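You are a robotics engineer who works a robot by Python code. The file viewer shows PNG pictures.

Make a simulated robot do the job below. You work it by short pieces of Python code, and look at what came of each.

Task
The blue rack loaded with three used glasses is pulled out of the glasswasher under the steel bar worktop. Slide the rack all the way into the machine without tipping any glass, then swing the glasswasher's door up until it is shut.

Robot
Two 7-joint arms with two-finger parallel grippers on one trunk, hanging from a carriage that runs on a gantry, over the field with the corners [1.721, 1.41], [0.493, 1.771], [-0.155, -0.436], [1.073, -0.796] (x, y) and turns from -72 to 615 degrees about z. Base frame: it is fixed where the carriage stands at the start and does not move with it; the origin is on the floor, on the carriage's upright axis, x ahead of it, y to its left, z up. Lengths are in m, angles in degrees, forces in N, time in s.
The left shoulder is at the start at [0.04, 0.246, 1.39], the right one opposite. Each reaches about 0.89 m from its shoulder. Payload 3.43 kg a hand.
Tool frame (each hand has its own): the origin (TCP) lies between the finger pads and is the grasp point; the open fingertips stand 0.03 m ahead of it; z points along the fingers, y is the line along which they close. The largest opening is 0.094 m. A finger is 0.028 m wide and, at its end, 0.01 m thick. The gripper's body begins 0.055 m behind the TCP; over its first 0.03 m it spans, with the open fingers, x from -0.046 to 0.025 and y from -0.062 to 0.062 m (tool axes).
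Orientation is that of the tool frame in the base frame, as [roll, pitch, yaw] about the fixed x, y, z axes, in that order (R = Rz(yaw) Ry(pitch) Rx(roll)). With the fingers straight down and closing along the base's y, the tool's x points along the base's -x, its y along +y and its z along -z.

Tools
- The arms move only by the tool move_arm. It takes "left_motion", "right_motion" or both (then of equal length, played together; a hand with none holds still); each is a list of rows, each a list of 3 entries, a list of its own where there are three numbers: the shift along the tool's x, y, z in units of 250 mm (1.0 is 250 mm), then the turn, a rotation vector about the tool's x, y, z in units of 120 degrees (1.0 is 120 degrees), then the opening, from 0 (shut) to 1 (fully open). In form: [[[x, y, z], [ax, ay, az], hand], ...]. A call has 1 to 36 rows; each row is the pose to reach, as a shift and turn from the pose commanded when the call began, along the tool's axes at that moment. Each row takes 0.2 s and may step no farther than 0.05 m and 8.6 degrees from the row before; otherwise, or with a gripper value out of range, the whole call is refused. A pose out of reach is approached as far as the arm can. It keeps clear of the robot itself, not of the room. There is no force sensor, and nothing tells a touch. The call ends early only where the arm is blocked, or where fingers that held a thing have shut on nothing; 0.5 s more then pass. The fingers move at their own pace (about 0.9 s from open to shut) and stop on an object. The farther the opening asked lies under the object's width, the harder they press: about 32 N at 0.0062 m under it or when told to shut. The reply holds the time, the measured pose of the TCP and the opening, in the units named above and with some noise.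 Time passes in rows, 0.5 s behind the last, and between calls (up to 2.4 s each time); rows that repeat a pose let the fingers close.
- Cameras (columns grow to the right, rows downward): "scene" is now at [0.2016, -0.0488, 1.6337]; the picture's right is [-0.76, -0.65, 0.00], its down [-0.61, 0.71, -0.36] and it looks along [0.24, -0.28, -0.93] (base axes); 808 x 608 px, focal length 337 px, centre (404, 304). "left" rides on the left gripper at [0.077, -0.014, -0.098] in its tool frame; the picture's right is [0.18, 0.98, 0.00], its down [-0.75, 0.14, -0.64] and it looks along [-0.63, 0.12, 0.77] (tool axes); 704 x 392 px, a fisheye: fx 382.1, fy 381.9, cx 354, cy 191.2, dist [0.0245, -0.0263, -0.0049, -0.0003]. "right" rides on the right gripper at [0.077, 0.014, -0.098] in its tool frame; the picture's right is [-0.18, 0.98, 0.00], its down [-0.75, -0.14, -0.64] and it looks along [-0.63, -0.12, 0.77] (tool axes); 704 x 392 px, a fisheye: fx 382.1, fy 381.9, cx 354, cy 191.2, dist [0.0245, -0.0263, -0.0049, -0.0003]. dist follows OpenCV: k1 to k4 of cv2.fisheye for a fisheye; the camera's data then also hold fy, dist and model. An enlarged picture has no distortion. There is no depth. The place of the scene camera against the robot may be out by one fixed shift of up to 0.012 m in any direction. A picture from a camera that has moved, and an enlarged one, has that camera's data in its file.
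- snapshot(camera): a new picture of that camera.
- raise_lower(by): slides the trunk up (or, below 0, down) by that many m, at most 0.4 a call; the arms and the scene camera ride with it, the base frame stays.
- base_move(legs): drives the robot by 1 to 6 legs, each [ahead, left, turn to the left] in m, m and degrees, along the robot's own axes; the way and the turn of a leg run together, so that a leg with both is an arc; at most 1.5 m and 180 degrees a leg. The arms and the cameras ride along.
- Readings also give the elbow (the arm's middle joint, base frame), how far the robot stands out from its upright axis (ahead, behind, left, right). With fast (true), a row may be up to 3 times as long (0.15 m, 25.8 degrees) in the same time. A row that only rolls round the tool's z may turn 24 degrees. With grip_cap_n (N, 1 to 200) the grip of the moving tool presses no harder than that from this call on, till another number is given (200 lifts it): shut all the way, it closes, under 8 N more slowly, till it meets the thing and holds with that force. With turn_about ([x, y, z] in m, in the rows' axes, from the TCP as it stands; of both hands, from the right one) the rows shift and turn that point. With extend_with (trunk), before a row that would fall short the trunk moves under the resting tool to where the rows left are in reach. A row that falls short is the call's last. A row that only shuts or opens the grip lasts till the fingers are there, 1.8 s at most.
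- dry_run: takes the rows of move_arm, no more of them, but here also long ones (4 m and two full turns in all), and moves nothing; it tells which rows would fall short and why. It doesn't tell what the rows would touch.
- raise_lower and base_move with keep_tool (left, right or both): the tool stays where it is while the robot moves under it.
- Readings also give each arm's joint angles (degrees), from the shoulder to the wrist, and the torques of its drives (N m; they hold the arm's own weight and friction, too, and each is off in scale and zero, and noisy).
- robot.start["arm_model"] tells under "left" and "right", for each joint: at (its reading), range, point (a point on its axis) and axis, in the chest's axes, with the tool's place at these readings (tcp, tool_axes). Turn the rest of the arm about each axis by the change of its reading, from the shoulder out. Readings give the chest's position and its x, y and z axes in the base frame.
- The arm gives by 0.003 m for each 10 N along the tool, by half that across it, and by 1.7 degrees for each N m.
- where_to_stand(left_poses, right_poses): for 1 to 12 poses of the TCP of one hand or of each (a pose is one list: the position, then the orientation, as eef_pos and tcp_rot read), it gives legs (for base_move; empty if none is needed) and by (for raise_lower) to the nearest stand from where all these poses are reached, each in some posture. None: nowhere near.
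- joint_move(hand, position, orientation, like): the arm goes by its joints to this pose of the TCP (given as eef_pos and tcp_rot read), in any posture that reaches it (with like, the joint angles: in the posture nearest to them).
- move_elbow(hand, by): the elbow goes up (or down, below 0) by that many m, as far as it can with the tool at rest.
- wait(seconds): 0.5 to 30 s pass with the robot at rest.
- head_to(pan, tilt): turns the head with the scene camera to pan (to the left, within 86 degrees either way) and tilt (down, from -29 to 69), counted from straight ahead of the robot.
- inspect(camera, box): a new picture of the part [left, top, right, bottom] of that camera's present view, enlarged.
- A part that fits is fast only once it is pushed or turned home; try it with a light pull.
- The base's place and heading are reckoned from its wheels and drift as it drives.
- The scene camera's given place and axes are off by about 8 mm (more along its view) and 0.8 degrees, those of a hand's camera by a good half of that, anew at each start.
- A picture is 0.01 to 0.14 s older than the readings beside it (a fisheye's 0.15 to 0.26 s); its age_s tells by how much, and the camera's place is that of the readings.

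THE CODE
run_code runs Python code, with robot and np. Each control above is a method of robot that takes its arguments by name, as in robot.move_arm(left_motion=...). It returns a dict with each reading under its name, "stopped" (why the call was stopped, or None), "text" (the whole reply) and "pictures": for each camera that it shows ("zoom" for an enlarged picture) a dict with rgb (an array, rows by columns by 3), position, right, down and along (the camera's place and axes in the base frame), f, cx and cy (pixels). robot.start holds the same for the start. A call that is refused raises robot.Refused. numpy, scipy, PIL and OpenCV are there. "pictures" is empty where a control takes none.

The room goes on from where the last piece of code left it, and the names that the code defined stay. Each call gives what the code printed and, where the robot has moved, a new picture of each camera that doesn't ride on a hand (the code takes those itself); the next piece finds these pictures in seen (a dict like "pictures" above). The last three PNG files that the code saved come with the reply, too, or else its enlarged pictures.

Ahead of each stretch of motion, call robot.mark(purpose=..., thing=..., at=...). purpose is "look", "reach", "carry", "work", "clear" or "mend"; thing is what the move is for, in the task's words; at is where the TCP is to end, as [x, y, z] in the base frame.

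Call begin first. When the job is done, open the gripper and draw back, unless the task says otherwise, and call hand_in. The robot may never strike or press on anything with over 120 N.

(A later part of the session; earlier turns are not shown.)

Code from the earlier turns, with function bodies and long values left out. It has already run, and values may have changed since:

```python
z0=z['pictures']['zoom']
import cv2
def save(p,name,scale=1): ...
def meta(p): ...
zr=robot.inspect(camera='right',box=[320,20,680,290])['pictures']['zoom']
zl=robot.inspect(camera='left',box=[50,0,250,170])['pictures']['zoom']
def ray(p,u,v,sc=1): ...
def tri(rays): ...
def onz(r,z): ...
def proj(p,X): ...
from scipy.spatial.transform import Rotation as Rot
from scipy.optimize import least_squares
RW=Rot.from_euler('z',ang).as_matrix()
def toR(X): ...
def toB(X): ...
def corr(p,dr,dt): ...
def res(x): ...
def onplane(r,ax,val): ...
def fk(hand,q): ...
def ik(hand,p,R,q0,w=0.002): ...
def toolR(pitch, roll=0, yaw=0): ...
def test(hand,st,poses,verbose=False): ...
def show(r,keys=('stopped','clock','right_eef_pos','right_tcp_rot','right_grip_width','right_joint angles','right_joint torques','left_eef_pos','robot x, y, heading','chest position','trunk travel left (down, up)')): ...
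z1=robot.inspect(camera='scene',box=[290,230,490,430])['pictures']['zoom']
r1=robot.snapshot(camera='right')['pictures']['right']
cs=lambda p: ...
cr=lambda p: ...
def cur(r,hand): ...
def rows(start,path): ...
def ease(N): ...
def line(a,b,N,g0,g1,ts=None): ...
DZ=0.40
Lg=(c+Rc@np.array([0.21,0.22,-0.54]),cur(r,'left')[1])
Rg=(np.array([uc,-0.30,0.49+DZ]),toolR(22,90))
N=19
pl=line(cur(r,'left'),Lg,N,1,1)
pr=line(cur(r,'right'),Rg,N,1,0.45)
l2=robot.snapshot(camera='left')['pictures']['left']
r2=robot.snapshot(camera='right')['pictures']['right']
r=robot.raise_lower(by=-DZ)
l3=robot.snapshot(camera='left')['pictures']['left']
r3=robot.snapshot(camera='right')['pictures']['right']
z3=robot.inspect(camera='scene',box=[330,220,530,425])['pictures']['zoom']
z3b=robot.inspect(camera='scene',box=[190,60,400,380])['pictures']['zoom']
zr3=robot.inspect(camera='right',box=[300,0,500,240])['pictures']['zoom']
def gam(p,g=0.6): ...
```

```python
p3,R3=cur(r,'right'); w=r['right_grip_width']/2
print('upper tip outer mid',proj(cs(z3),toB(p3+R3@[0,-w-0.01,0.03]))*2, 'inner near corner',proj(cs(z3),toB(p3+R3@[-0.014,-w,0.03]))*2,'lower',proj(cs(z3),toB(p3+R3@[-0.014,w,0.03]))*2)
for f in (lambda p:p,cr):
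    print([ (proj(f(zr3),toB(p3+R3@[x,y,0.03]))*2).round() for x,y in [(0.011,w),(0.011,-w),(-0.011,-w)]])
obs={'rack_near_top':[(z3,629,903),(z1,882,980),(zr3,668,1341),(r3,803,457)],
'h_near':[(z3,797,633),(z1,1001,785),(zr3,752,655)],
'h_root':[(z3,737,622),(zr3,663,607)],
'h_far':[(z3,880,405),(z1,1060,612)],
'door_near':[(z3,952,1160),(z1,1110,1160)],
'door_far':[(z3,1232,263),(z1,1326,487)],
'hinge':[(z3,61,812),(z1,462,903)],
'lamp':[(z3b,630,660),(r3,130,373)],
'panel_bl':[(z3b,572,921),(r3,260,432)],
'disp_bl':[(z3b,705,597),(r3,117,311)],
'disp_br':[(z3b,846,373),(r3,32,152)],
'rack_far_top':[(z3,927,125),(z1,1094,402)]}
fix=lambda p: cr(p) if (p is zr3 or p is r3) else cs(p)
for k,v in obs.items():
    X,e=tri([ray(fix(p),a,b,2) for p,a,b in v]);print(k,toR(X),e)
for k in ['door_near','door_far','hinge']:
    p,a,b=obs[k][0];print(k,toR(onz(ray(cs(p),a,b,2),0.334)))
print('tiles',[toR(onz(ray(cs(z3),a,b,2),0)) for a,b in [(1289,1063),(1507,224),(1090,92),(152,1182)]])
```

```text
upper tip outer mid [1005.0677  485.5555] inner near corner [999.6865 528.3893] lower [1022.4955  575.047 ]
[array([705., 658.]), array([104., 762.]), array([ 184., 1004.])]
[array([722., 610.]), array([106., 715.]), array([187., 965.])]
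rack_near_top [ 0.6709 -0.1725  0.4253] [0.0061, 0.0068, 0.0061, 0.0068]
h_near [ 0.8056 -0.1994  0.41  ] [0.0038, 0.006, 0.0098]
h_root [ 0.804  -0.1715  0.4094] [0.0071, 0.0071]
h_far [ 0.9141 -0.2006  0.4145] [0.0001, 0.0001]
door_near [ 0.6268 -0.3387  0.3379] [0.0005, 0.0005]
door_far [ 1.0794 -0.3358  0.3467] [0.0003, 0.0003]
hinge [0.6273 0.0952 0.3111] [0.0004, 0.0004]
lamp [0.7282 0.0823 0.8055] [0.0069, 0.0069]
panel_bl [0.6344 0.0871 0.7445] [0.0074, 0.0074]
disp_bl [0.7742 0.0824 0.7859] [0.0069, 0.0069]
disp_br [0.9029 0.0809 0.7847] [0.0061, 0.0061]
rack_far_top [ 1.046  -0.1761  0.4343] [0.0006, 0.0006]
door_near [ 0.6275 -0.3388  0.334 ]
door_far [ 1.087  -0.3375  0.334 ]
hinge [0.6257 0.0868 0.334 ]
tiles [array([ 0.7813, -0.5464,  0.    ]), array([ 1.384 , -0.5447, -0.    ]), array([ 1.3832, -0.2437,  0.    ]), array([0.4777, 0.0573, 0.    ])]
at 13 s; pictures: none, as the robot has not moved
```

```python
views={'z0':(z0,0,0),'zr':(zr,1,0),'zl':(zl,2,0),'z1':(z1,0,1),'r1':(r1,1,1),'r2':(r2,1,1),'z3':(z3,0,1),'z3b':(z3b,0,1),'r3':(r3,1,1),'zr3':(zr3,1,1),'l3':(l3,2,1),'l2':(l2,2,1)}
O={'door_near':[('z0',1296,748),('zr',113,474),('zl',569,134),('z3',952,1158),('z1',1109,1159)],
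'door_far':[('z0',868,163),('zr',53,1008),('zl',572,1056),('z3',1232,263),('z1',1326,487)],
'hinge':[('zr',820,540),('z3',61,812),('z1',462,903)],
'rack_near_top':[('z0',1002,785),('zr',408,637),('zl',887,487),('z3',629,903),('z1',882,980),('zr3',668,1341),('r3',803,457),('r2',971/1.5*2,160/1.5*2)],
'rack_near_bot':[('z0',1012,831),('zr',385,584),('zl',961,450),('z3',627,935),('z1',877,1000),('l2',137*2,16*2)],
'rack_far_top':[('z0',633,243),('z3',927,125),('z1',1094,402),('r1',686,46)],
'h_near':[('z0',908,572),('zr',294,819),('zl',800,760),('z3',797,633),('z1',1001,785),('zr3',752,655)],
'h_root':[('z3',737,622),('zr3',663,607)],
'h_far':[('z0',801,417),('zr',261,945),('zl',783,970),('z3',880,405),('z1',1060,612)],
'lamp':[('z3b',630,660),('r3',130,373),('r2',481/1.5*2,117/1.5*2),('l2',99,687)],
'panel_bl':[('z3b',572,921),('r3',260,432),('r2',558/1.5*2,179/1.5*2)],
'disp_bl':[('z3b',705,597),('r3',117,311),('r2',490/1.5*2,65/1.5*2)],
'disp_br':[('z3b',846,373),('r3',32,152)],
'seam':[('z0',547,874),('zl',912,1080),('z3b',222,1080)]}
TL=[('z0',1400,614,0,0),('z0',1166,305,1,0),('z0',953,27,2,0),('z0',609,209,2,1),('z0',1285,1200,-1,1),('z0',1495,119,1,-1),('zl',529,196,0,0),('zl',537,683,1,0),('zl',543,1034,2,0),('zl',77,868,2,-1),('zr',260,121,-1,1),('zr',660,170,-1,2),('zr',205,467,None,1),('zr',540,492,None,2),('zr',100,513,0,None),('zr',70,777,1,None),('zr',50,966,2,None),('zr',106,1040,None,1),
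('z1',1391,1077,0,0),('z1',1493,717,1,0),('z1',1251,282,2,1),('z1',928,172,2,2),('z1',502,1170,-1,2),('z3',1289,1063,0,0),('z3',1507,224,2,0),('z3',1090,92,2,1),('z3',152,1182,-1,2),('l3',529,252,-1,2),('l3',891,204,-2,2),('l3',1217,182,-3,2),('l3',125,18,0,1),('r1',436,50,2,1),('r1',571,225,2,2)]
# fingertip observations: view,u,v,sx,sy,outer,(tcp pose)
FT=[('z3',1026,515,0,-1,1),('z3',1042,601,-1,1,0),('zr3',766,514,1,1,0),('zr3',80,635,1,-1,0),('zr3',187,965,-1,-1,0)]
def BA():
    nm=list(O)
    def res(x):
        C=x[:18].reshape(3,6); u0,n0,T,ya,dx,dy,dya,fw,fl,fo=x[18:28]; X=x[28:].reshape(-1,3)
        out=[]
        for i,(sr,st) in enumerate([(0.6,0.009),(0.4,0.004),(0.4,0.004)]):
            out+=list(C[i,:3]/np.radians(sr))+list(C[i,3:]/st)
        out+=[ya/0.007,dx/0.006,dy/0.006,dya/0.006,(fw-0.012)/0.002,(fl-0.03)/0.0015,fo/0.002]
        V={}
        for k,(p,ci,st) in views.items():
            q=corr(p,C[ci,:3],C[ci,3:])
            if st==0:
                Rz=Rot.from_euler('z',dya).as_matrix()
                for kk in('position','right','down','along'): q[kk]=Rz@q[kk]
                q['position']=q['position']+[dx,dy,0]
            V[k]=q
        for k,Xk in zip(nm,X):
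            for vn,u,v in O[k]:
                o,d=ray(V[vn],u,v,2); ww=toB(Xk)-o; L=np.linalg.norm(ww)
                out+=list(np.cross(ww,d)/np.hypot(0.002*L,0.0015))
        Ry=Rot.from_euler('z',ya).as_matrix()
        for vn,u,v,i,j in TL:
            Y=Ry.T@toR(onz(ray(V[vn],u,v,2),0))
            if i is not None: out.append((Y[0]-u0-i*T)/0.004)
            if j is not None: out.append((Y[1]-n0-j*T)/0.004)
        for vn,u,v,sx,sy,ou in FT:
            o,d=ray(V[vn],u,v,2); ww=toB(p3+R3@[sx*fw,sy*(w+fo+0.008*ou),fl])-o
            out+=list(np.cross(ww,d)/(0.0015 if vn=='z3' else 0.0007))
        D=dict(zip(nm,X@Ry))
        out+=list((D['door_near']-D['door_far'])[1:]/0.002)+list((D['h_near']-D['h_far'])[1:]/0.002)+list((D['rack_near_top']-D['rack_near_bot'])[:2]/0.001)+list((D['rack_near_top']-D['rack_far_top'])[1:]/0.001)
        return np.array(out)
    X0=[toR(tri([ray(views[vn][0],u,v,2) for vn,u,v in O[k]])[0]) for k in nm]
    sol=least_squares(res,np.r_[np.zeros(18),0.78,-0.54,0.3,0,0,0,0,0.012,0.03,0,np.concatenate(X0)],loss='soft_l1')
    C=sol.x[:18].reshape(3,6)
    print(sol.cost,len(sol.fun));print(np.degrees(C[:,:3]));print(C[:,3:]);print(sol.x[18:28])
    D=dict(zip(nm,sol.x[28:].reshape(-1,3)))
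    for k in D: print(k,D[k])
    return C,D
C0,D=BA()
```

```text
22.446580008059325 285
[[-0.3455 -0.2243  0.0177]
 [-1.1184 -0.0034 -0.3646]
 [ 0.2153  0.0097 -0.4006]]
[[-0.0122 -0.0041 -0.0051]
 [-0.0015  0.002   0.0097]
 [ 0.0011  0.0041 -0.0017]]
[ 0.7895 -0.5387  0.3033  0.0028 -0.003   0.0001 -0.0009  0.0136  0.0293  0.0008]
door_near [ 0.6345 -0.3288  0.3348]
door_far [ 1.0956 -0.3272  0.3349]
hinge [0.6314 0.1014 0.3238]
rack_near_top [ 0.6699 -0.1663  0.428 ]
rack_near_bot [ 0.6694 -0.1662  0.3636]
rack_far_top [ 1.0595 -0.165   0.428 ]
h_near [ 0.808  -0.1926  0.4143]
h_root [ 0.8035 -0.1656  0.413 ]
h_far [ 0.9214 -0.1913  0.4147]
lamp [0.7235 0.0875 0.8109]
panel_bl [0.6304 0.0915 0.7492]
disp_bl [0.7688 0.0886 0.7921]
disp_br [0.8981 0.0893 0.7908]
seam [0.5328 0.039  0.9203]
at 13 s; pictures: none, as the robot has not moved
```

```python
uc=0.862
Rp=toolR(22,90)
G=np.array([uc,-0.192,0.4145])-0.015*Rp[:,2]
st=cur(r,'right'); Cp=G-0.06*Rp[:,2]
path=[((1-t)**2*st[0]+2*t*(1-t)*Cp+t*t*G,Rp,0.37) for t in ease(7)]
robot.mark(purpose='reach',thing='blue rack',at=toB(G).round(3).tolist())
r=robot.move_arm(right_motion=rows(st,path));show(r)
r4=robot.snapshot(camera='right')['pictures']['right'];save(gam(r4),'r4.png',2)
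z4=robot.inspect(camera='scene',box=[370,260,500,360])['pictures']['zoom'];save(z4,'z4.png',1.5)
```

```text
stopped None
clock 15.3
right_eef_pos [0.7662, -0.4405, 0.4229]
right_tcp_rot [-112.2, 0.4, -16.4]
right_grip_width 0.0346
right_joint angles [-29.8, 4.8, 24.9, 89.1, -42.5, 8.3, -95.3]
right_joint torques [-0.35, 4.33, 1.33, 7.68, -0.02, 1.07, -0.17]
left_eef_pos [0.2499, -0.2228, 0.4515]
robot x, y, heading [0.307, -0.5262, 54.0]
chest position [0.3058, -0.5226, 0.9885]
trunk travel left (down, up) [-0.143, 0.638]
R room [ 0.8593 -0.2068  0.4229] L room [ 0.3025 -0.1434  0.4515] chest room [ 0.4406 -0.4153  0.9885] elbow room [ 0.6787 -0.6064  0.6835]
at 15 s; pictures: scene, r4.png, z4.png
```

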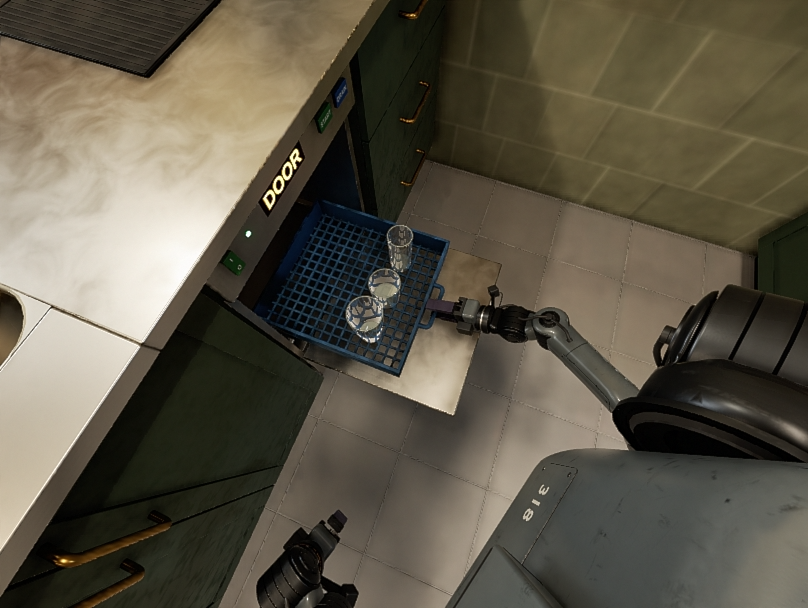

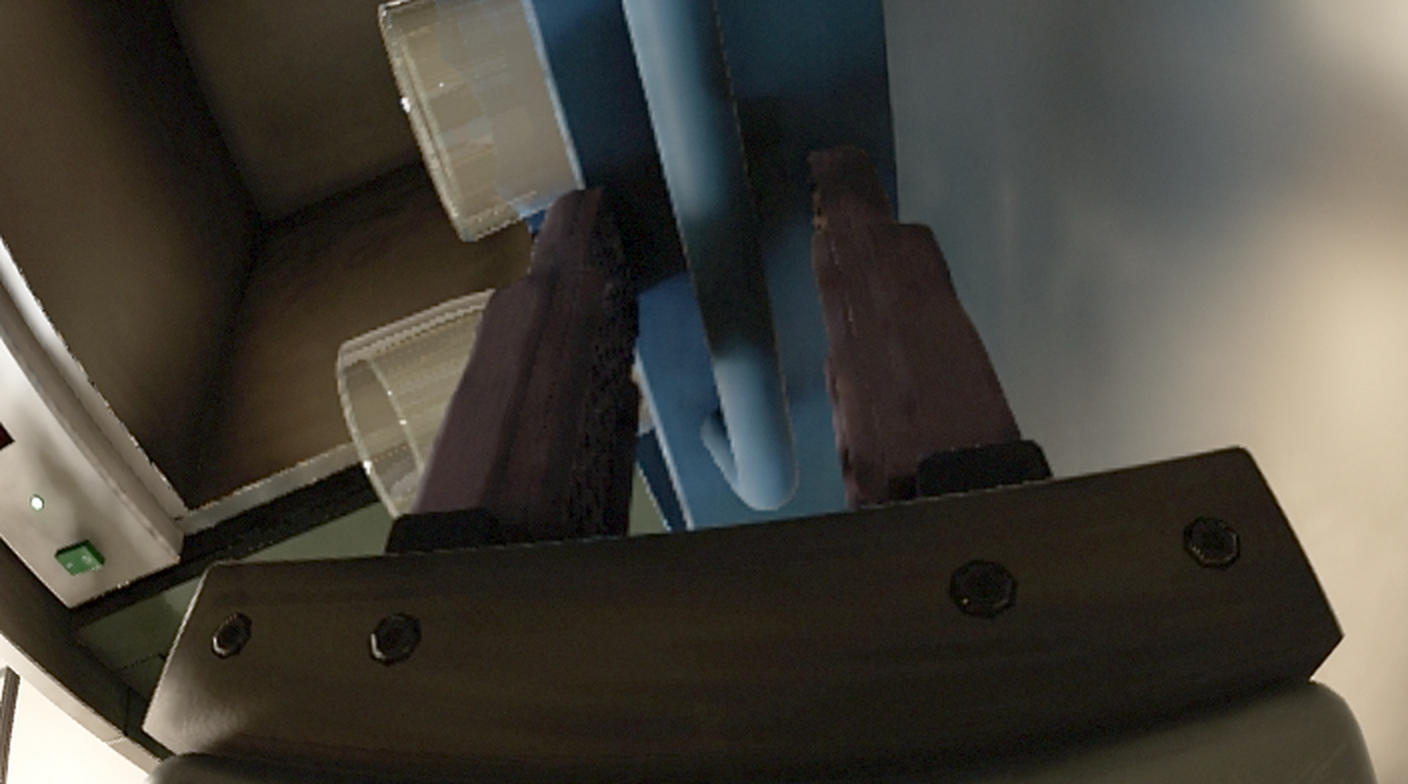

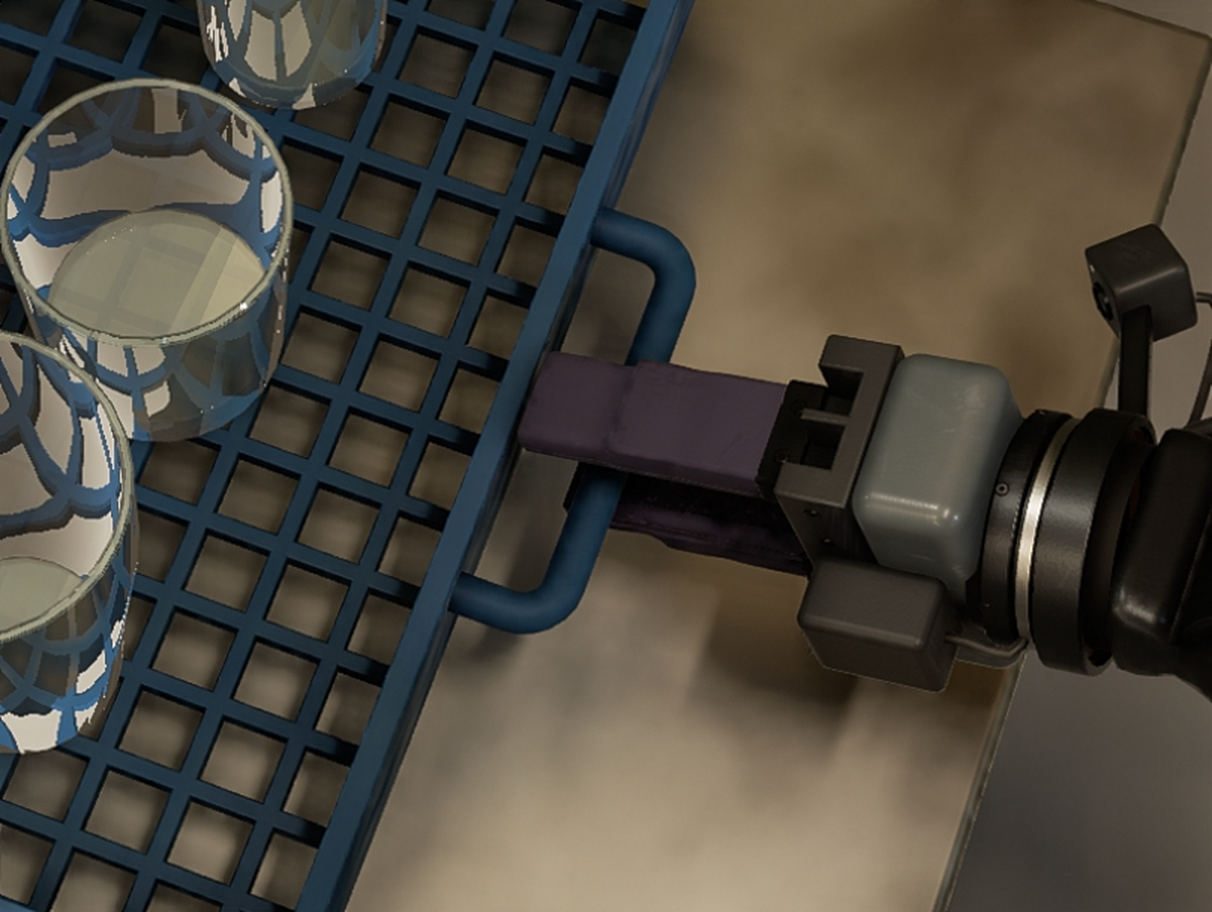

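```python
cmd=(G.copy(),Rp)
dirn=np.array([-0.003,1,0.])
d=robot.dry_run(right_motion=rows(cmd,[(G+dirn*s,Rp,0.37) for s in np.arange(0.02,0.381,0.02)]));print(d['text'])
robot.mark(purpose='reach',thing='blue rack',at=toB(G).round(3).tolist())
r=robot.move_arm(right_motion=[[[0,0,0],[0,0,0],0]],grip_cap_n=22);show(r)
r5=robot.snapshot(camera='right')['pictures']['right'];save(gam(r5),'r5.png',1.5)
```

```text
every row is in reach
stopped None
clock 16.9
right_eef_pos [0.7671, -0.4393, 0.4202]
right_tcp_rot [-112.3, 0.0, -16.3]
right_grip_width 0.0116
right_joint angles [-29.8, 4.8, 24.7, 88.9, -42.3, 8.4, -95.7]
right_joint torques [2.77, 4.78, 0.69, 10.76, -0.63, 2.62, -0.12]
left_eef_pos [0.2499, -0.2231, 0.4515]
robot x, y, heading [0.307, -0.5262, 54.0]
chest position [0.3059, -0.5228, 0.9884]
trunk travel left (down, up) [-0.143, 0.638]
R room [ 0.8598 -0.2054  0.4202] L room [ 0.3026 -0.1437  0.4515] chest room [ 0.4408 -0.4154  0.9884] elbow room [ 0.6787 -0.6064  0.6835]
at 17 s; pictures: scene, r5.png
```

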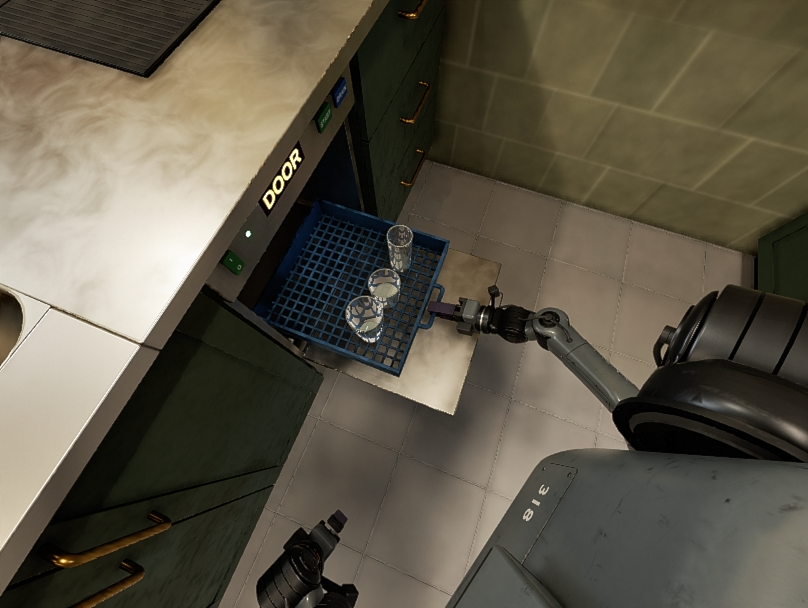

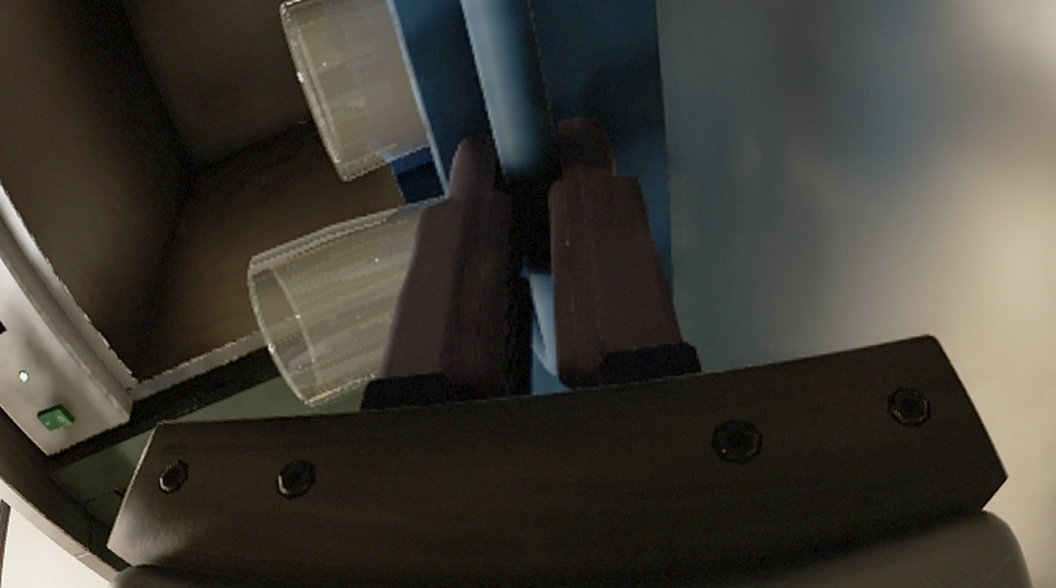

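```python
N=20;t=np.arange(1,N+1)/N; s=0.30*(3*t**2-2*t**3)
path=[(G+dirn*si-[0,0,0.0015],Rp,0) for si in s]
robot.mark(purpose='work',thing='blue rack',at=toB(path[-1][0]).round(3).tolist())
r=robot.move_arm(right_motion=rows(cmd,path));show(r);cmd=path[-1][:2];print(cmd[0])
r6=robot.snapshot(camera='right')['pictures']['right'];save(gam(r6),'r6.png',2)
z6=robot.inspect(camera='scene',box=[230,180,420,370])['pictures']['zoom'];save(gam(z6),'z6.png',2)
```

```text
stopped None
clock 21.2
right_eef_pos [0.8525, -0.1511, 0.4201]
right_tcp_rot [-111.5, 0.0, -16.4]
right_grip_width 0.0116
right_joint angles [12.8, 2.6, 9.4, 52.1, -27.1, 0.6, -101.5]
right_joint torques [12.65, 1.58, -1.09, 6.12, -0.14, 0.28, -0.06]
left_eef_pos [0.2513, -0.2228, 0.4505]
robot x, y, heading [0.307, -0.5262, 54.0]
chest position [0.3063, -0.5224, 0.9887]
trunk travel left (down, up) [-0.143, 0.638]
R room [0.8605 0.0952 0.4201] L room [ 0.3039 -0.143   0.4505] chest room [ 0.4411 -0.415   0.9887] elbow room [ 0.7391 -0.3654  0.6673]
[0.8611 0.0941 0.4186]
at 21 s; pictures: scene, r6.png, z6.png
```

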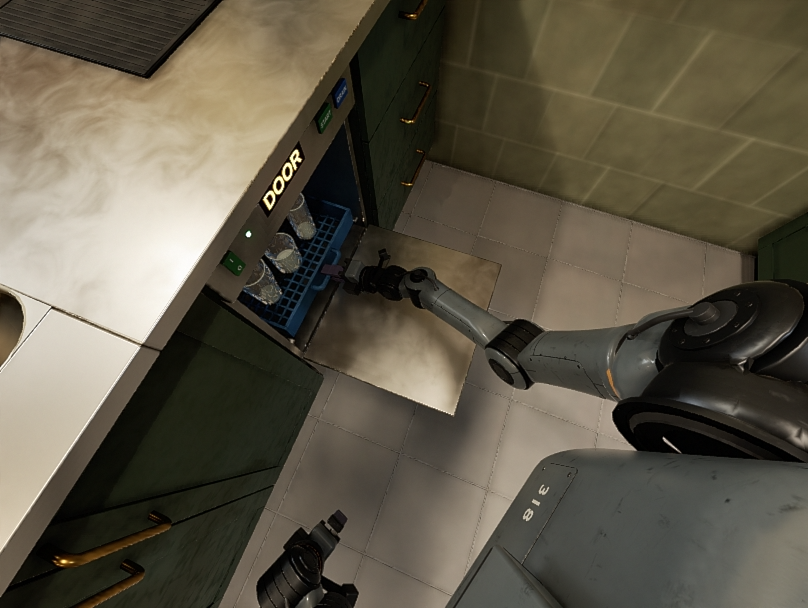

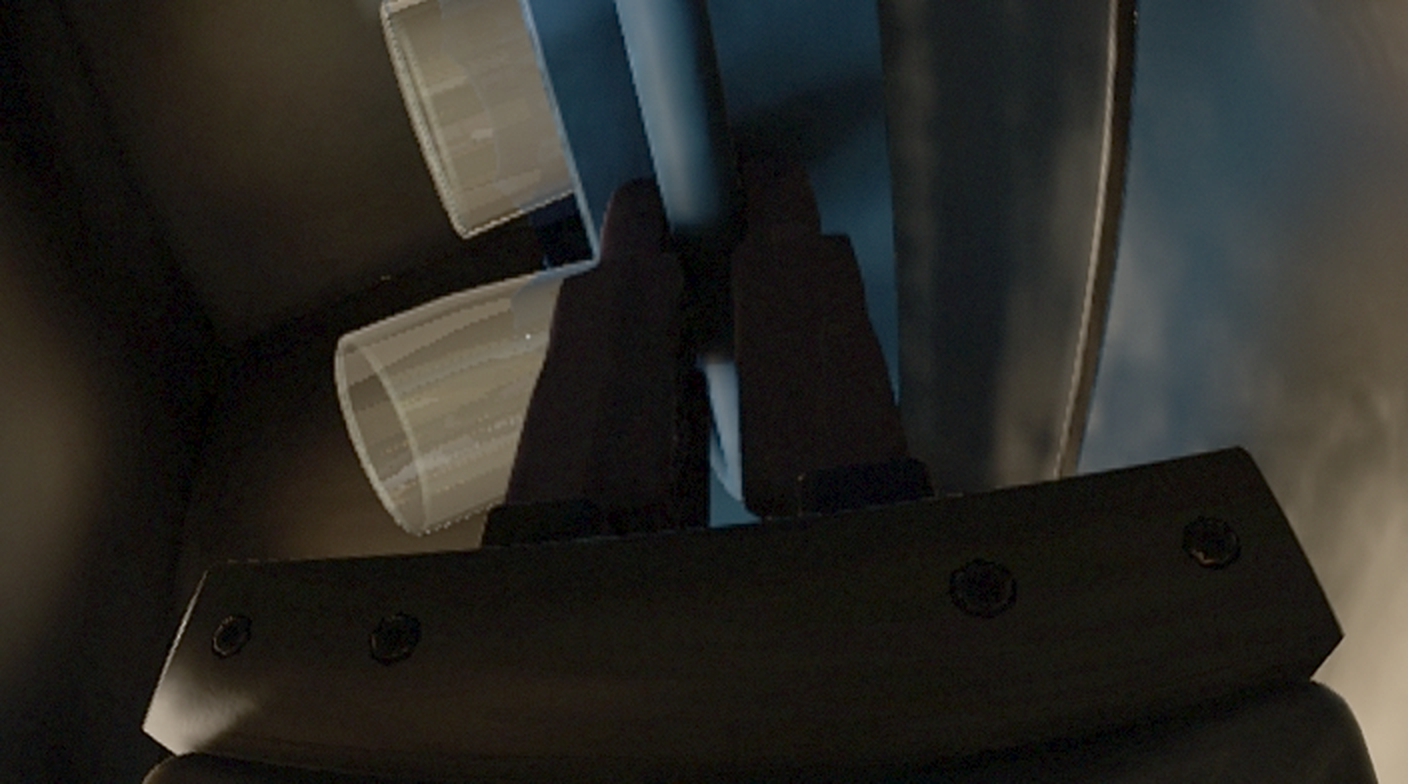

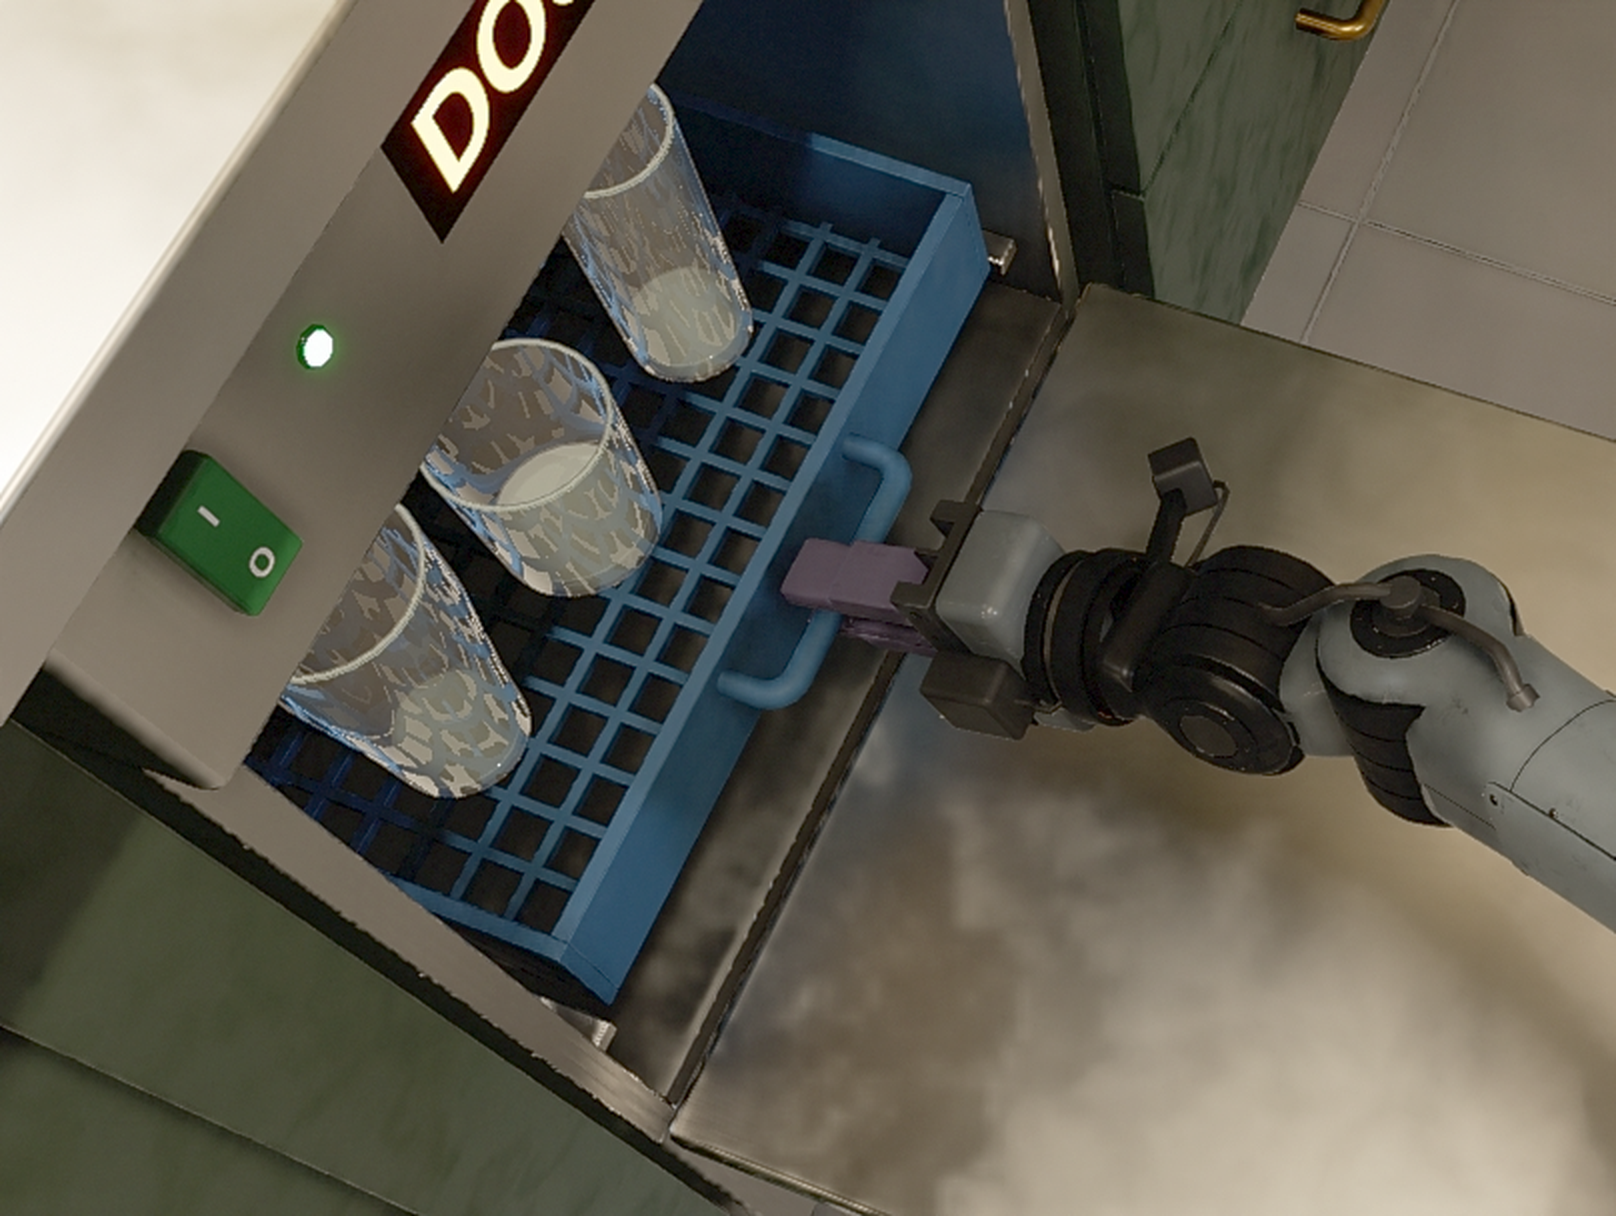

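```python
robot.mark(purpose='work',thing='blue rack',at=toB(cmd[0]+dirn*0.035).round(3).tolist())
for stp,N in [(0.02,4),(0.01,2),(0.01,2),(0.01,2)]:
    path=[(cmd[0]+dirn*stp*t,Rp,0) for t in ease(N)]
    r=robot.move_arm(right_motion=rows(cmd,path));cmd=path[-1][:2]
    pm=cur(r,'right')[0]; lag=cmd[0][1]-pm[1]
    print(cmd[0],pm,round(lag,4),r['right_joint torques'],r['right_grip_width'],r['stopped'],r['right_tcp_rot'])
    if lag>0.0015 or r['stopped'] or r['right_joint torques'][0]>19: break
r7=robot.snapshot(camera='right')['pictures']['right'];save(gam(r7),'r7.png',2)
z7=robot.inspect(camera='scene',box=[230,180,420,370])['pictures']['zoom'];save(gam(z7),'z7.png',2)
```

```text
[0.861  0.1141 0.4186] [0.8601 0.1155 0.4213] -0.0014 [12.93, 2.16, -0.8, 6.5, -0.01, 0.22, 0.02] 0.0116 None [-111.5, 0.0, -16.4]
[0.861  0.1241 0.4186] [0.8605 0.1226 0.4204] 0.0015 [12.6, 1.03, -1.07, 5.05, 0.08, -0.32, -0.01] 0.0116 None [-111.6, 0.0, -16.4]
at 23 s; pictures: scene, r7.png, z7.png
```

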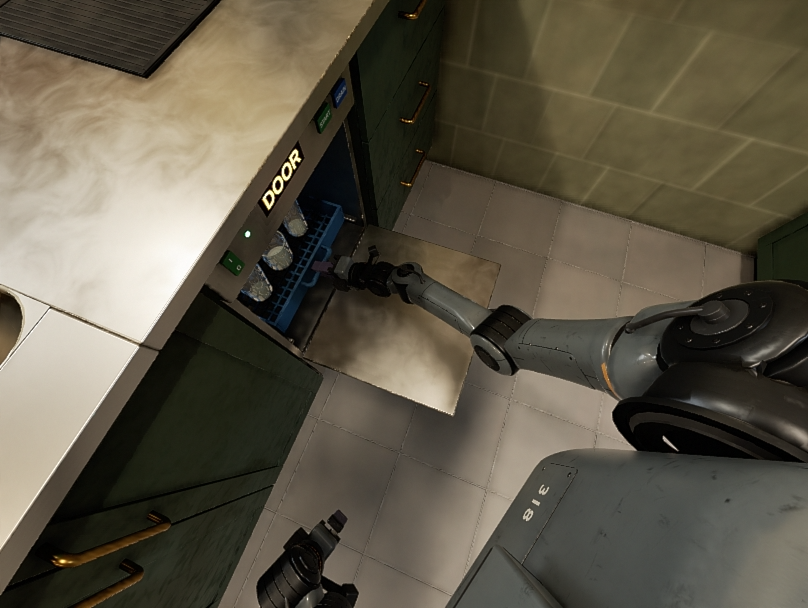

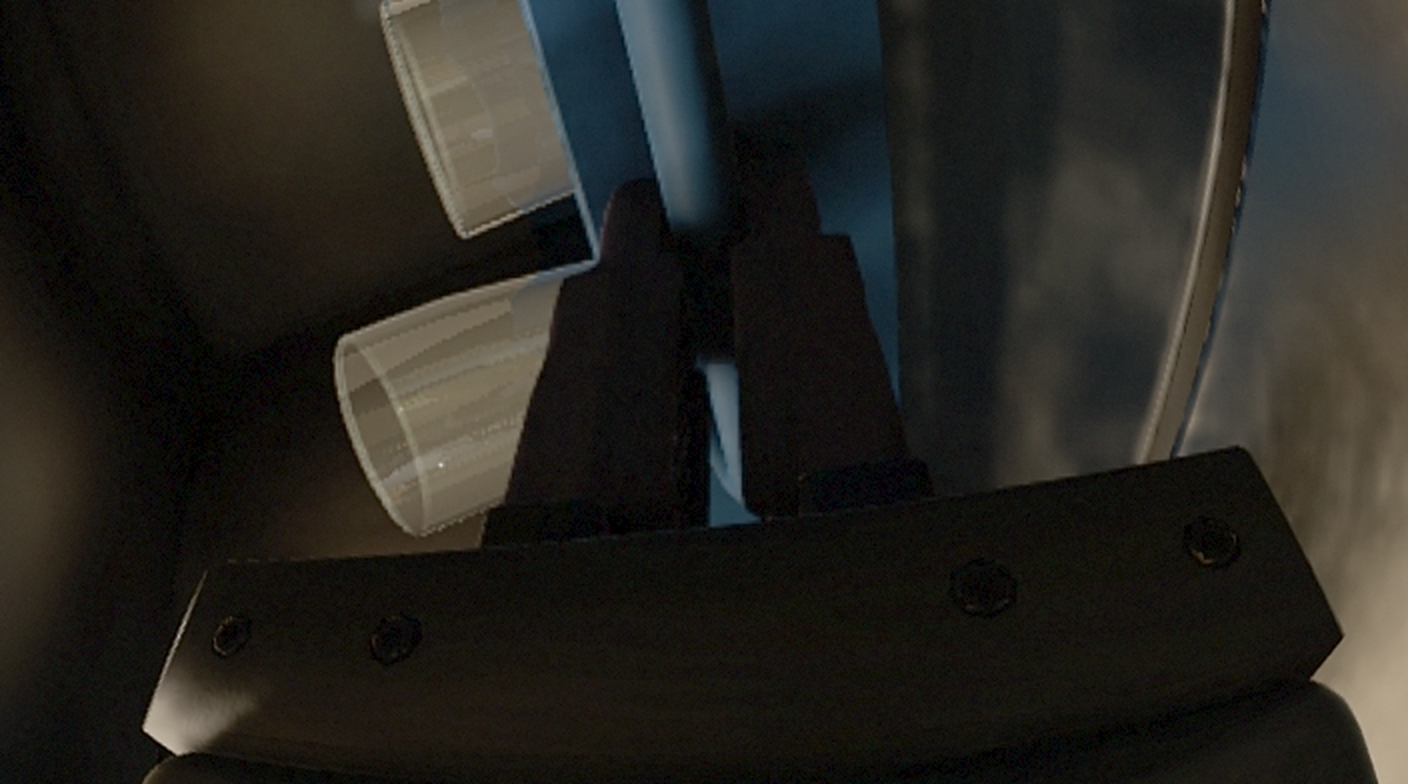

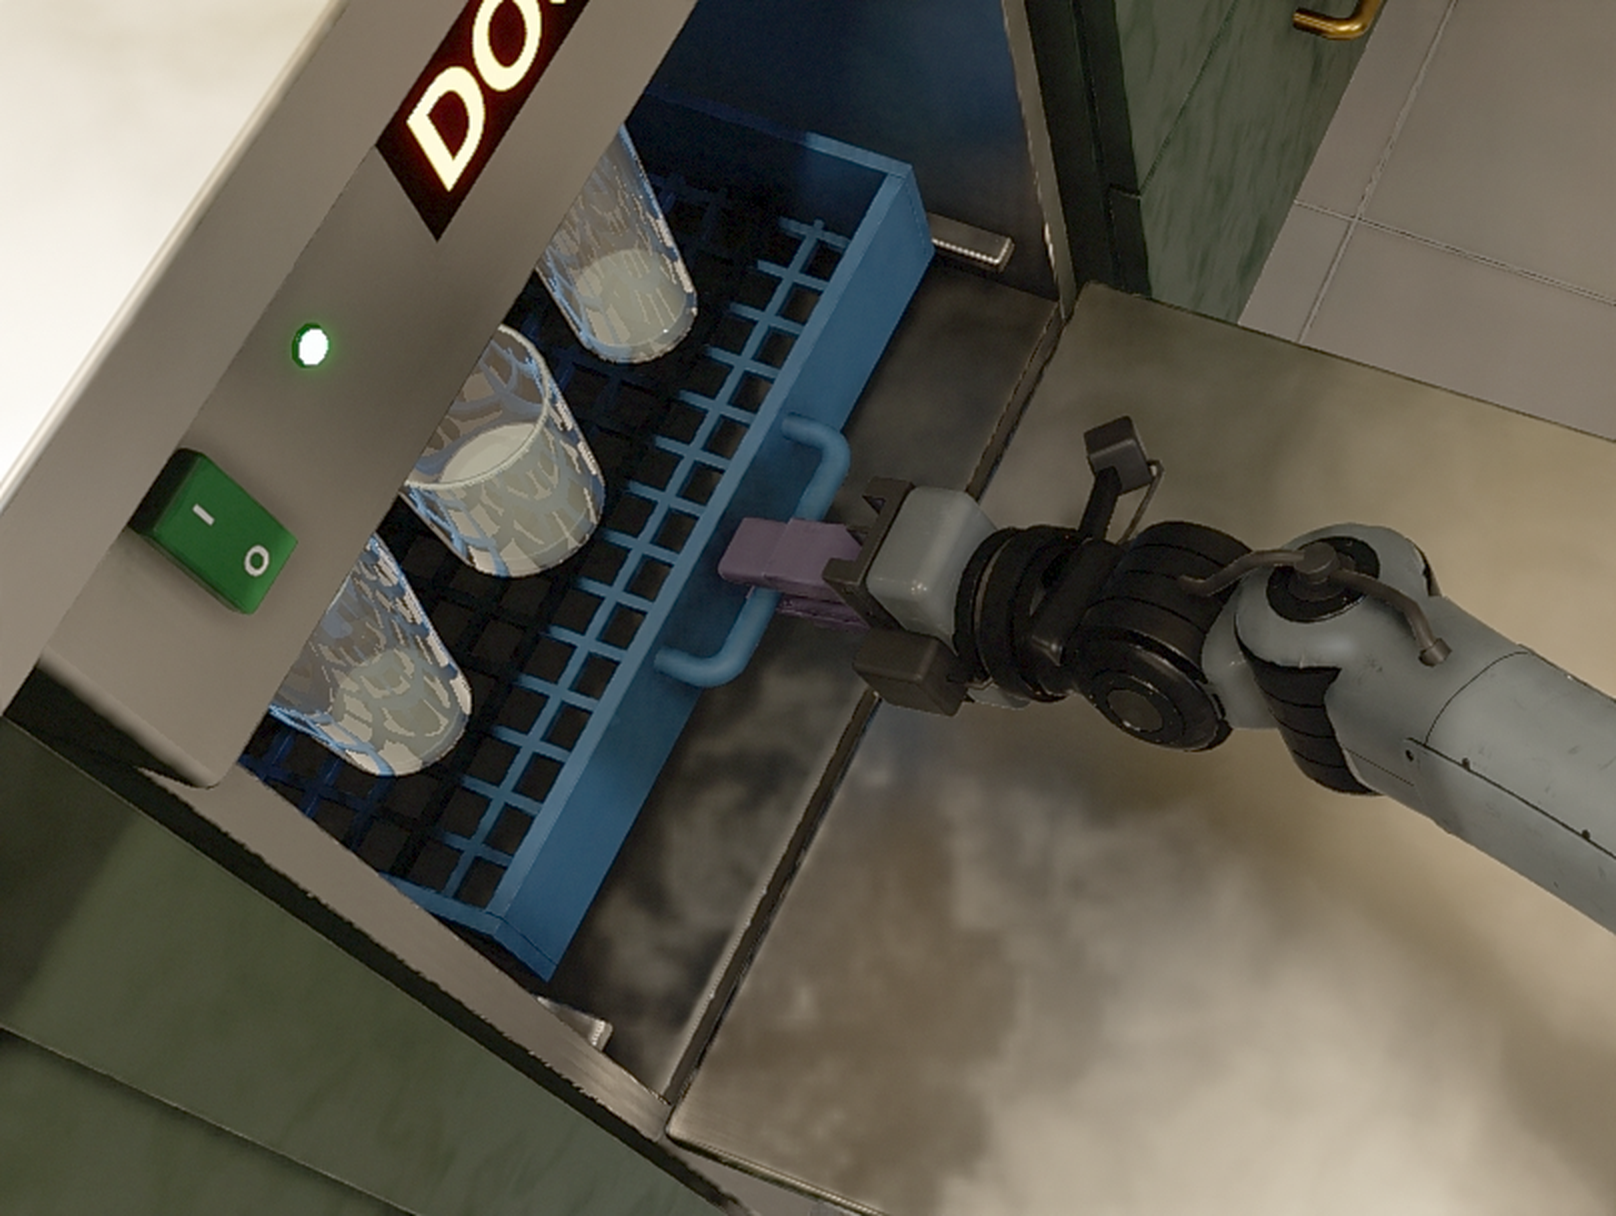

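```python
def force(ra,rb):
    tcp,R,ps,axs=fk('right',np.array(rb['right_joint angles']))
    J=np.cross(axs,tcp+0.02*R[:,2]-ps); dt=np.array(rb['right_joint torques'])-np.array(ra['right_joint torques'])
    F=np.linalg.lstsq(J,dt,rcond=None)[0]
    return RW.T@np.array(rb['chest axes']).T@F
ra=r;show(r)
path=[(cmd[0]+dirn*0.006*t,Rp,0) for t in ease(2)]
r=robot.move_arm(right_motion=rows(cmd,path));cmd=path[-1][:2];show(r);print(cmd[0],force(ra,r))
z8=robot.inspect(camera='scene',box=[230,180,420,370])['pictures']['zoom'];save(gam(z8),'z8.png',2)
def shift(a,b,box):
    x0,y0,x1,y1=box; A=cv2.cvtColor(a['rgb'],cv2.COLOR_RGB2GRAY)[y0:y1,x0:x1].astype(np.float32);B=cv2.cvtColor(b['rgb'],cv2.COLOR_RGB2GRAY)[y0:y1,x0:x1].astype(np.float32)
    return cv2.phaseCorrelate(A,B,cv2.createHanningWindow(A.shape[::-1],cv2.CV_32F))
print('rack',shift(z7,z8,(410,55,475,120)),'rail',shift(z7,z8,(475,95,540,160)))
```

```text
stopped None
clock 23.0
right_eef_pos [0.8602, -0.1248, 0.4204]
right_tcp_rot [-111.6, 0.0, -16.4]
right_grip_width 0.0116
right_joint angles [18.9, 2.7, 7.7, 43.8, -25.4, 2.9, -102.3]
right_joint torques [12.6, 1.03, -1.07, 5.05, 0.08, -0.32, -0.01]
left_eef_pos [0.2514, -0.2248, 0.4493]
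robot x, y, heading [0.3069, -0.5263, 54.0]
chest position [0.3064, -0.5231, 0.9902]
trunk travel left (down, up) [-0.143, 0.638]
R room [0.8605 0.1226 0.4204] L room [ 0.3045 -0.1449  0.4493] chest room [ 0.4414 -0.4156  0.9902] elbow room [ 0.7517 -0.3349  0.6786]
stopped None
clock 23.7
right_eef_pos [0.8602, -0.1248, 0.4203]
right_tcp_rot [-111.4, -0.1, -16.3]
right_grip_width 0.0116
right_joint angles [19.6, 2.8, 7.5, 42.8, -25.5, 3.3, -102.3]
right_joint torques [14.4, 1.62, -1.01, 4.65, 1.0, -0.69, 0.03]
left_eef_pos [0.25, -0.2283, 0.4488]
robot x, y, heading [0.3068, -0.5264, 54.0]
chest position [0.3056, -0.5247, 0.9903]
trunk travel left (down, up) [-0.143, 0.638]
R room [0.8605 0.1226 0.4203] L room [ 0.3042 -0.1486  0.4488] chest room [ 0.441  -0.4174  0.9903] elbow room [ 0.7511 -0.3311  0.682 ]
[0.861  0.1301 0.4186] [ 3.244   9.0263 -6.0834]
rack ((-2.6861631321972865, -1.7575415628181617), 0.9674499079033181) rail ((-2.95390659910926, -2.21201070104631), 0.8656186619658529)
at 24 s; pictures: scene, z8.png
```

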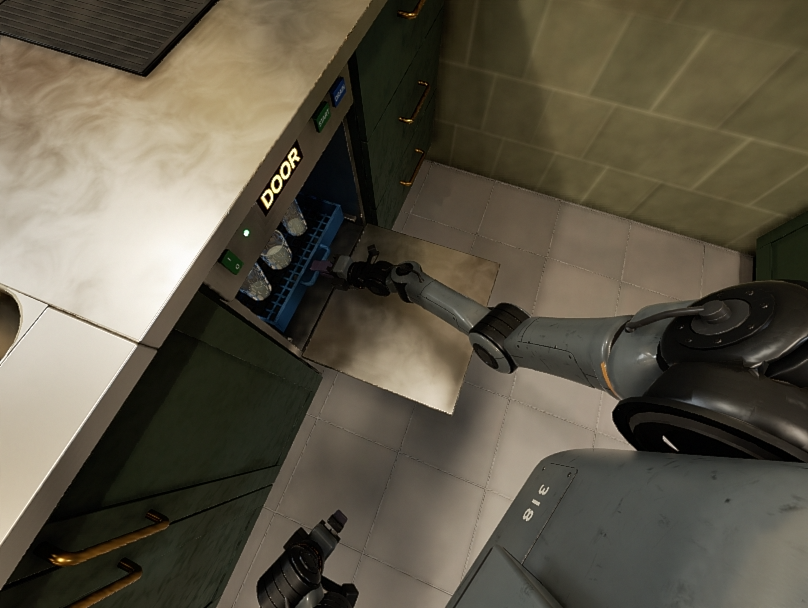

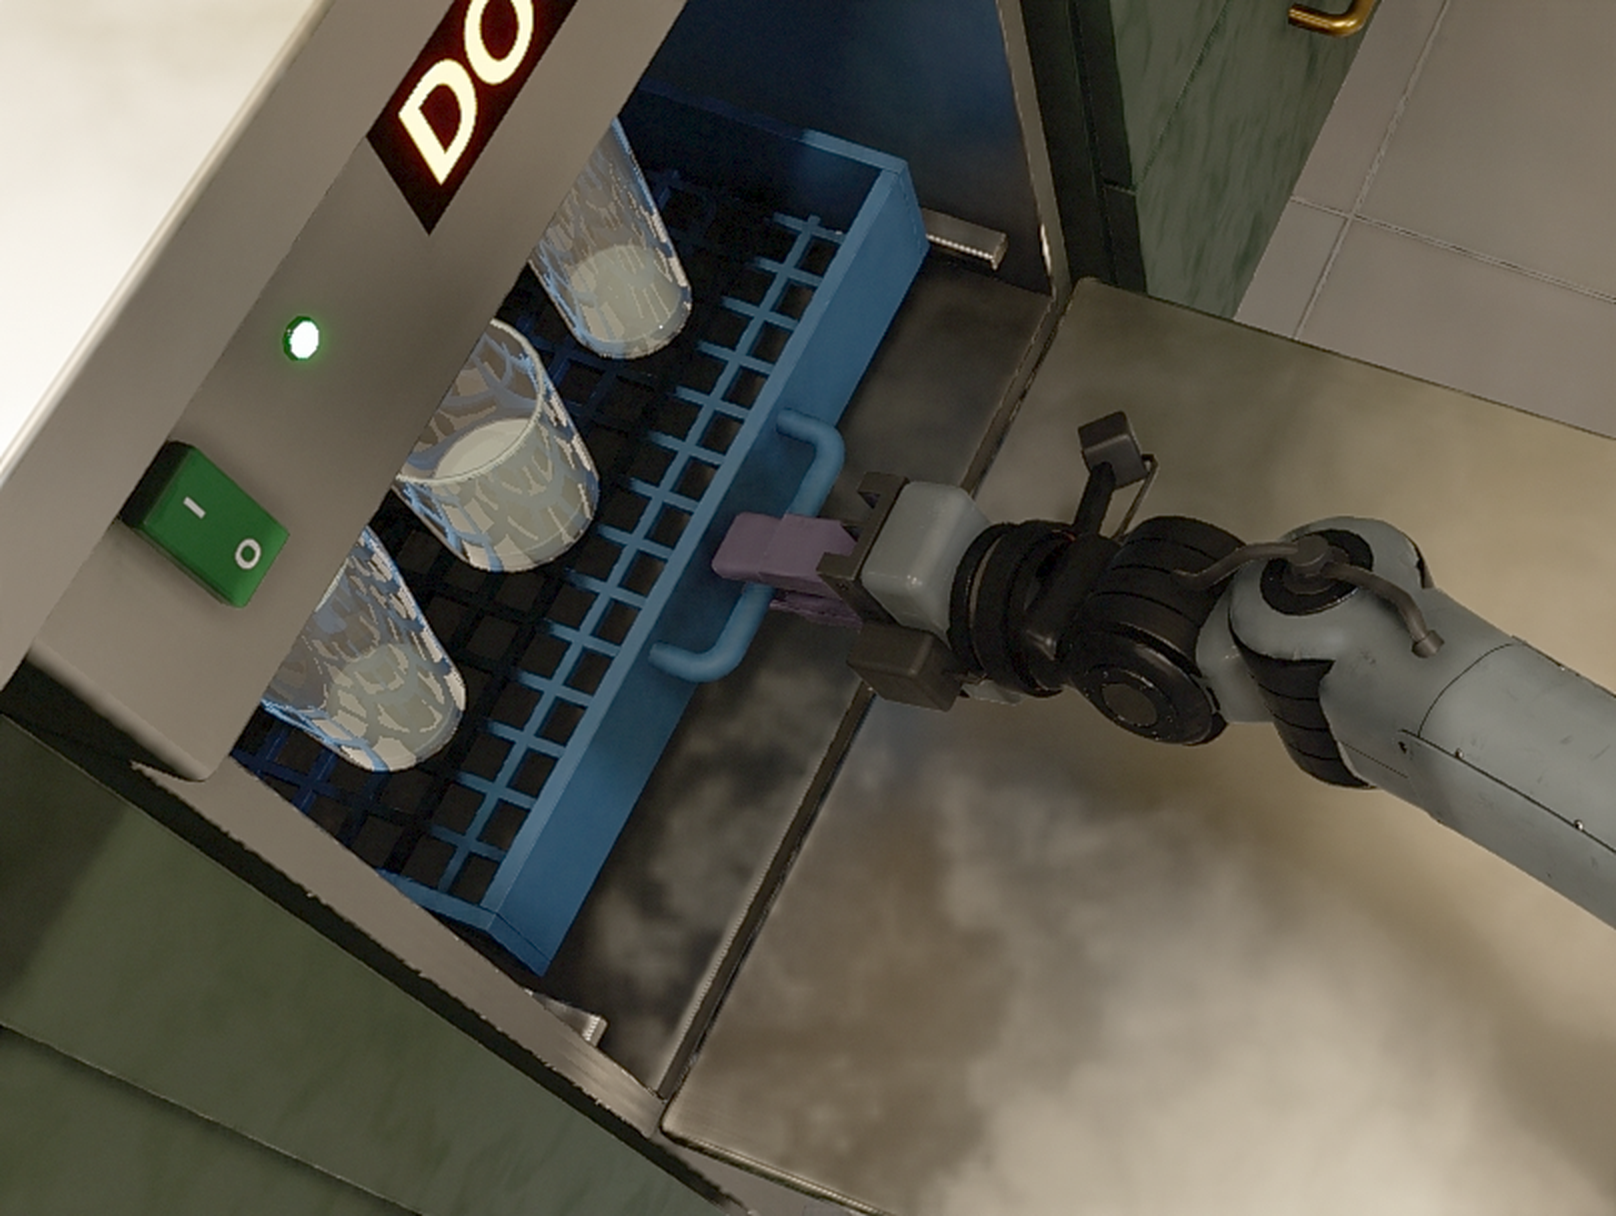

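```python
X,e=tri([ray(cr(r3),315,165,2),ray(cr(r4),258,226,2),ray(cr(r6),222,350,2)]);print('back top corner',toR(X),e)
print('rack back far corner at start',toR(onz(ray(cs(z3b),893,529,2),0.428)))
print('front far now',toR(onz(ray(cs(z8),903,160,2),0.428)))
print('rail end',toR(onz(ray(cs(z8),997,262,2),0.362)),toR(onz(ray(cs(z8),604,1016,2),0.362)))
for k,(u,v) in dict(sill_l=(657,1095),sill_r=(1051,298),door_l=(664,1130),door_r=(1080,278),frame_r=(1068,300)).items(): print(k,toR(onz(ray(cs(z8),u,v,2),0.335)))
zz=robot.inspect(camera='right',box=[0,0,330,300])['pictures']['zoom']
im=cv2.GaussianBlur(zz['rgb'].astype(np.float32),(0,0),1.5); save((255*np.clip(im/70,0,1)**0.7).astype(np.uint8),'zz.png',1.5)
for n in [0.56,0.58,0.62]: print(n,proj(cr(zz),toB([0.648,n,0.72]))*1.5,proj(cr(zz),toB([0.648,n,0.45]))*1.5)
```

```text
back top corner [0.6634 0.5837 0.7208] [0.005, 0.0051, 0.0032]
rack back far corner at start [1.0528 0.2419 0.428 ]
front far now [1.0573 0.167  0.428 ]
rail end [1.0612 0.1322 0.362 ] [0.6612 0.1325 0.362 ]
sill_l [0.6419 0.1063 0.335 ]
sill_r [1.0675 0.11   0.335 ]
door_l [0.6296 0.0965 0.335 ]
door_r [1.0832 0.1014 0.335 ]
frame_r [1.0694 0.1018 0.335 ]
0.56 [588.9446 689.7376] [925.6801 571.2764]
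0.58 [593.8577 675.0564] [921.7039 560.7063]
0.62 [602.919  647.9797] [914.3258 541.0928]
at 24 s; pictures: zz.png
```

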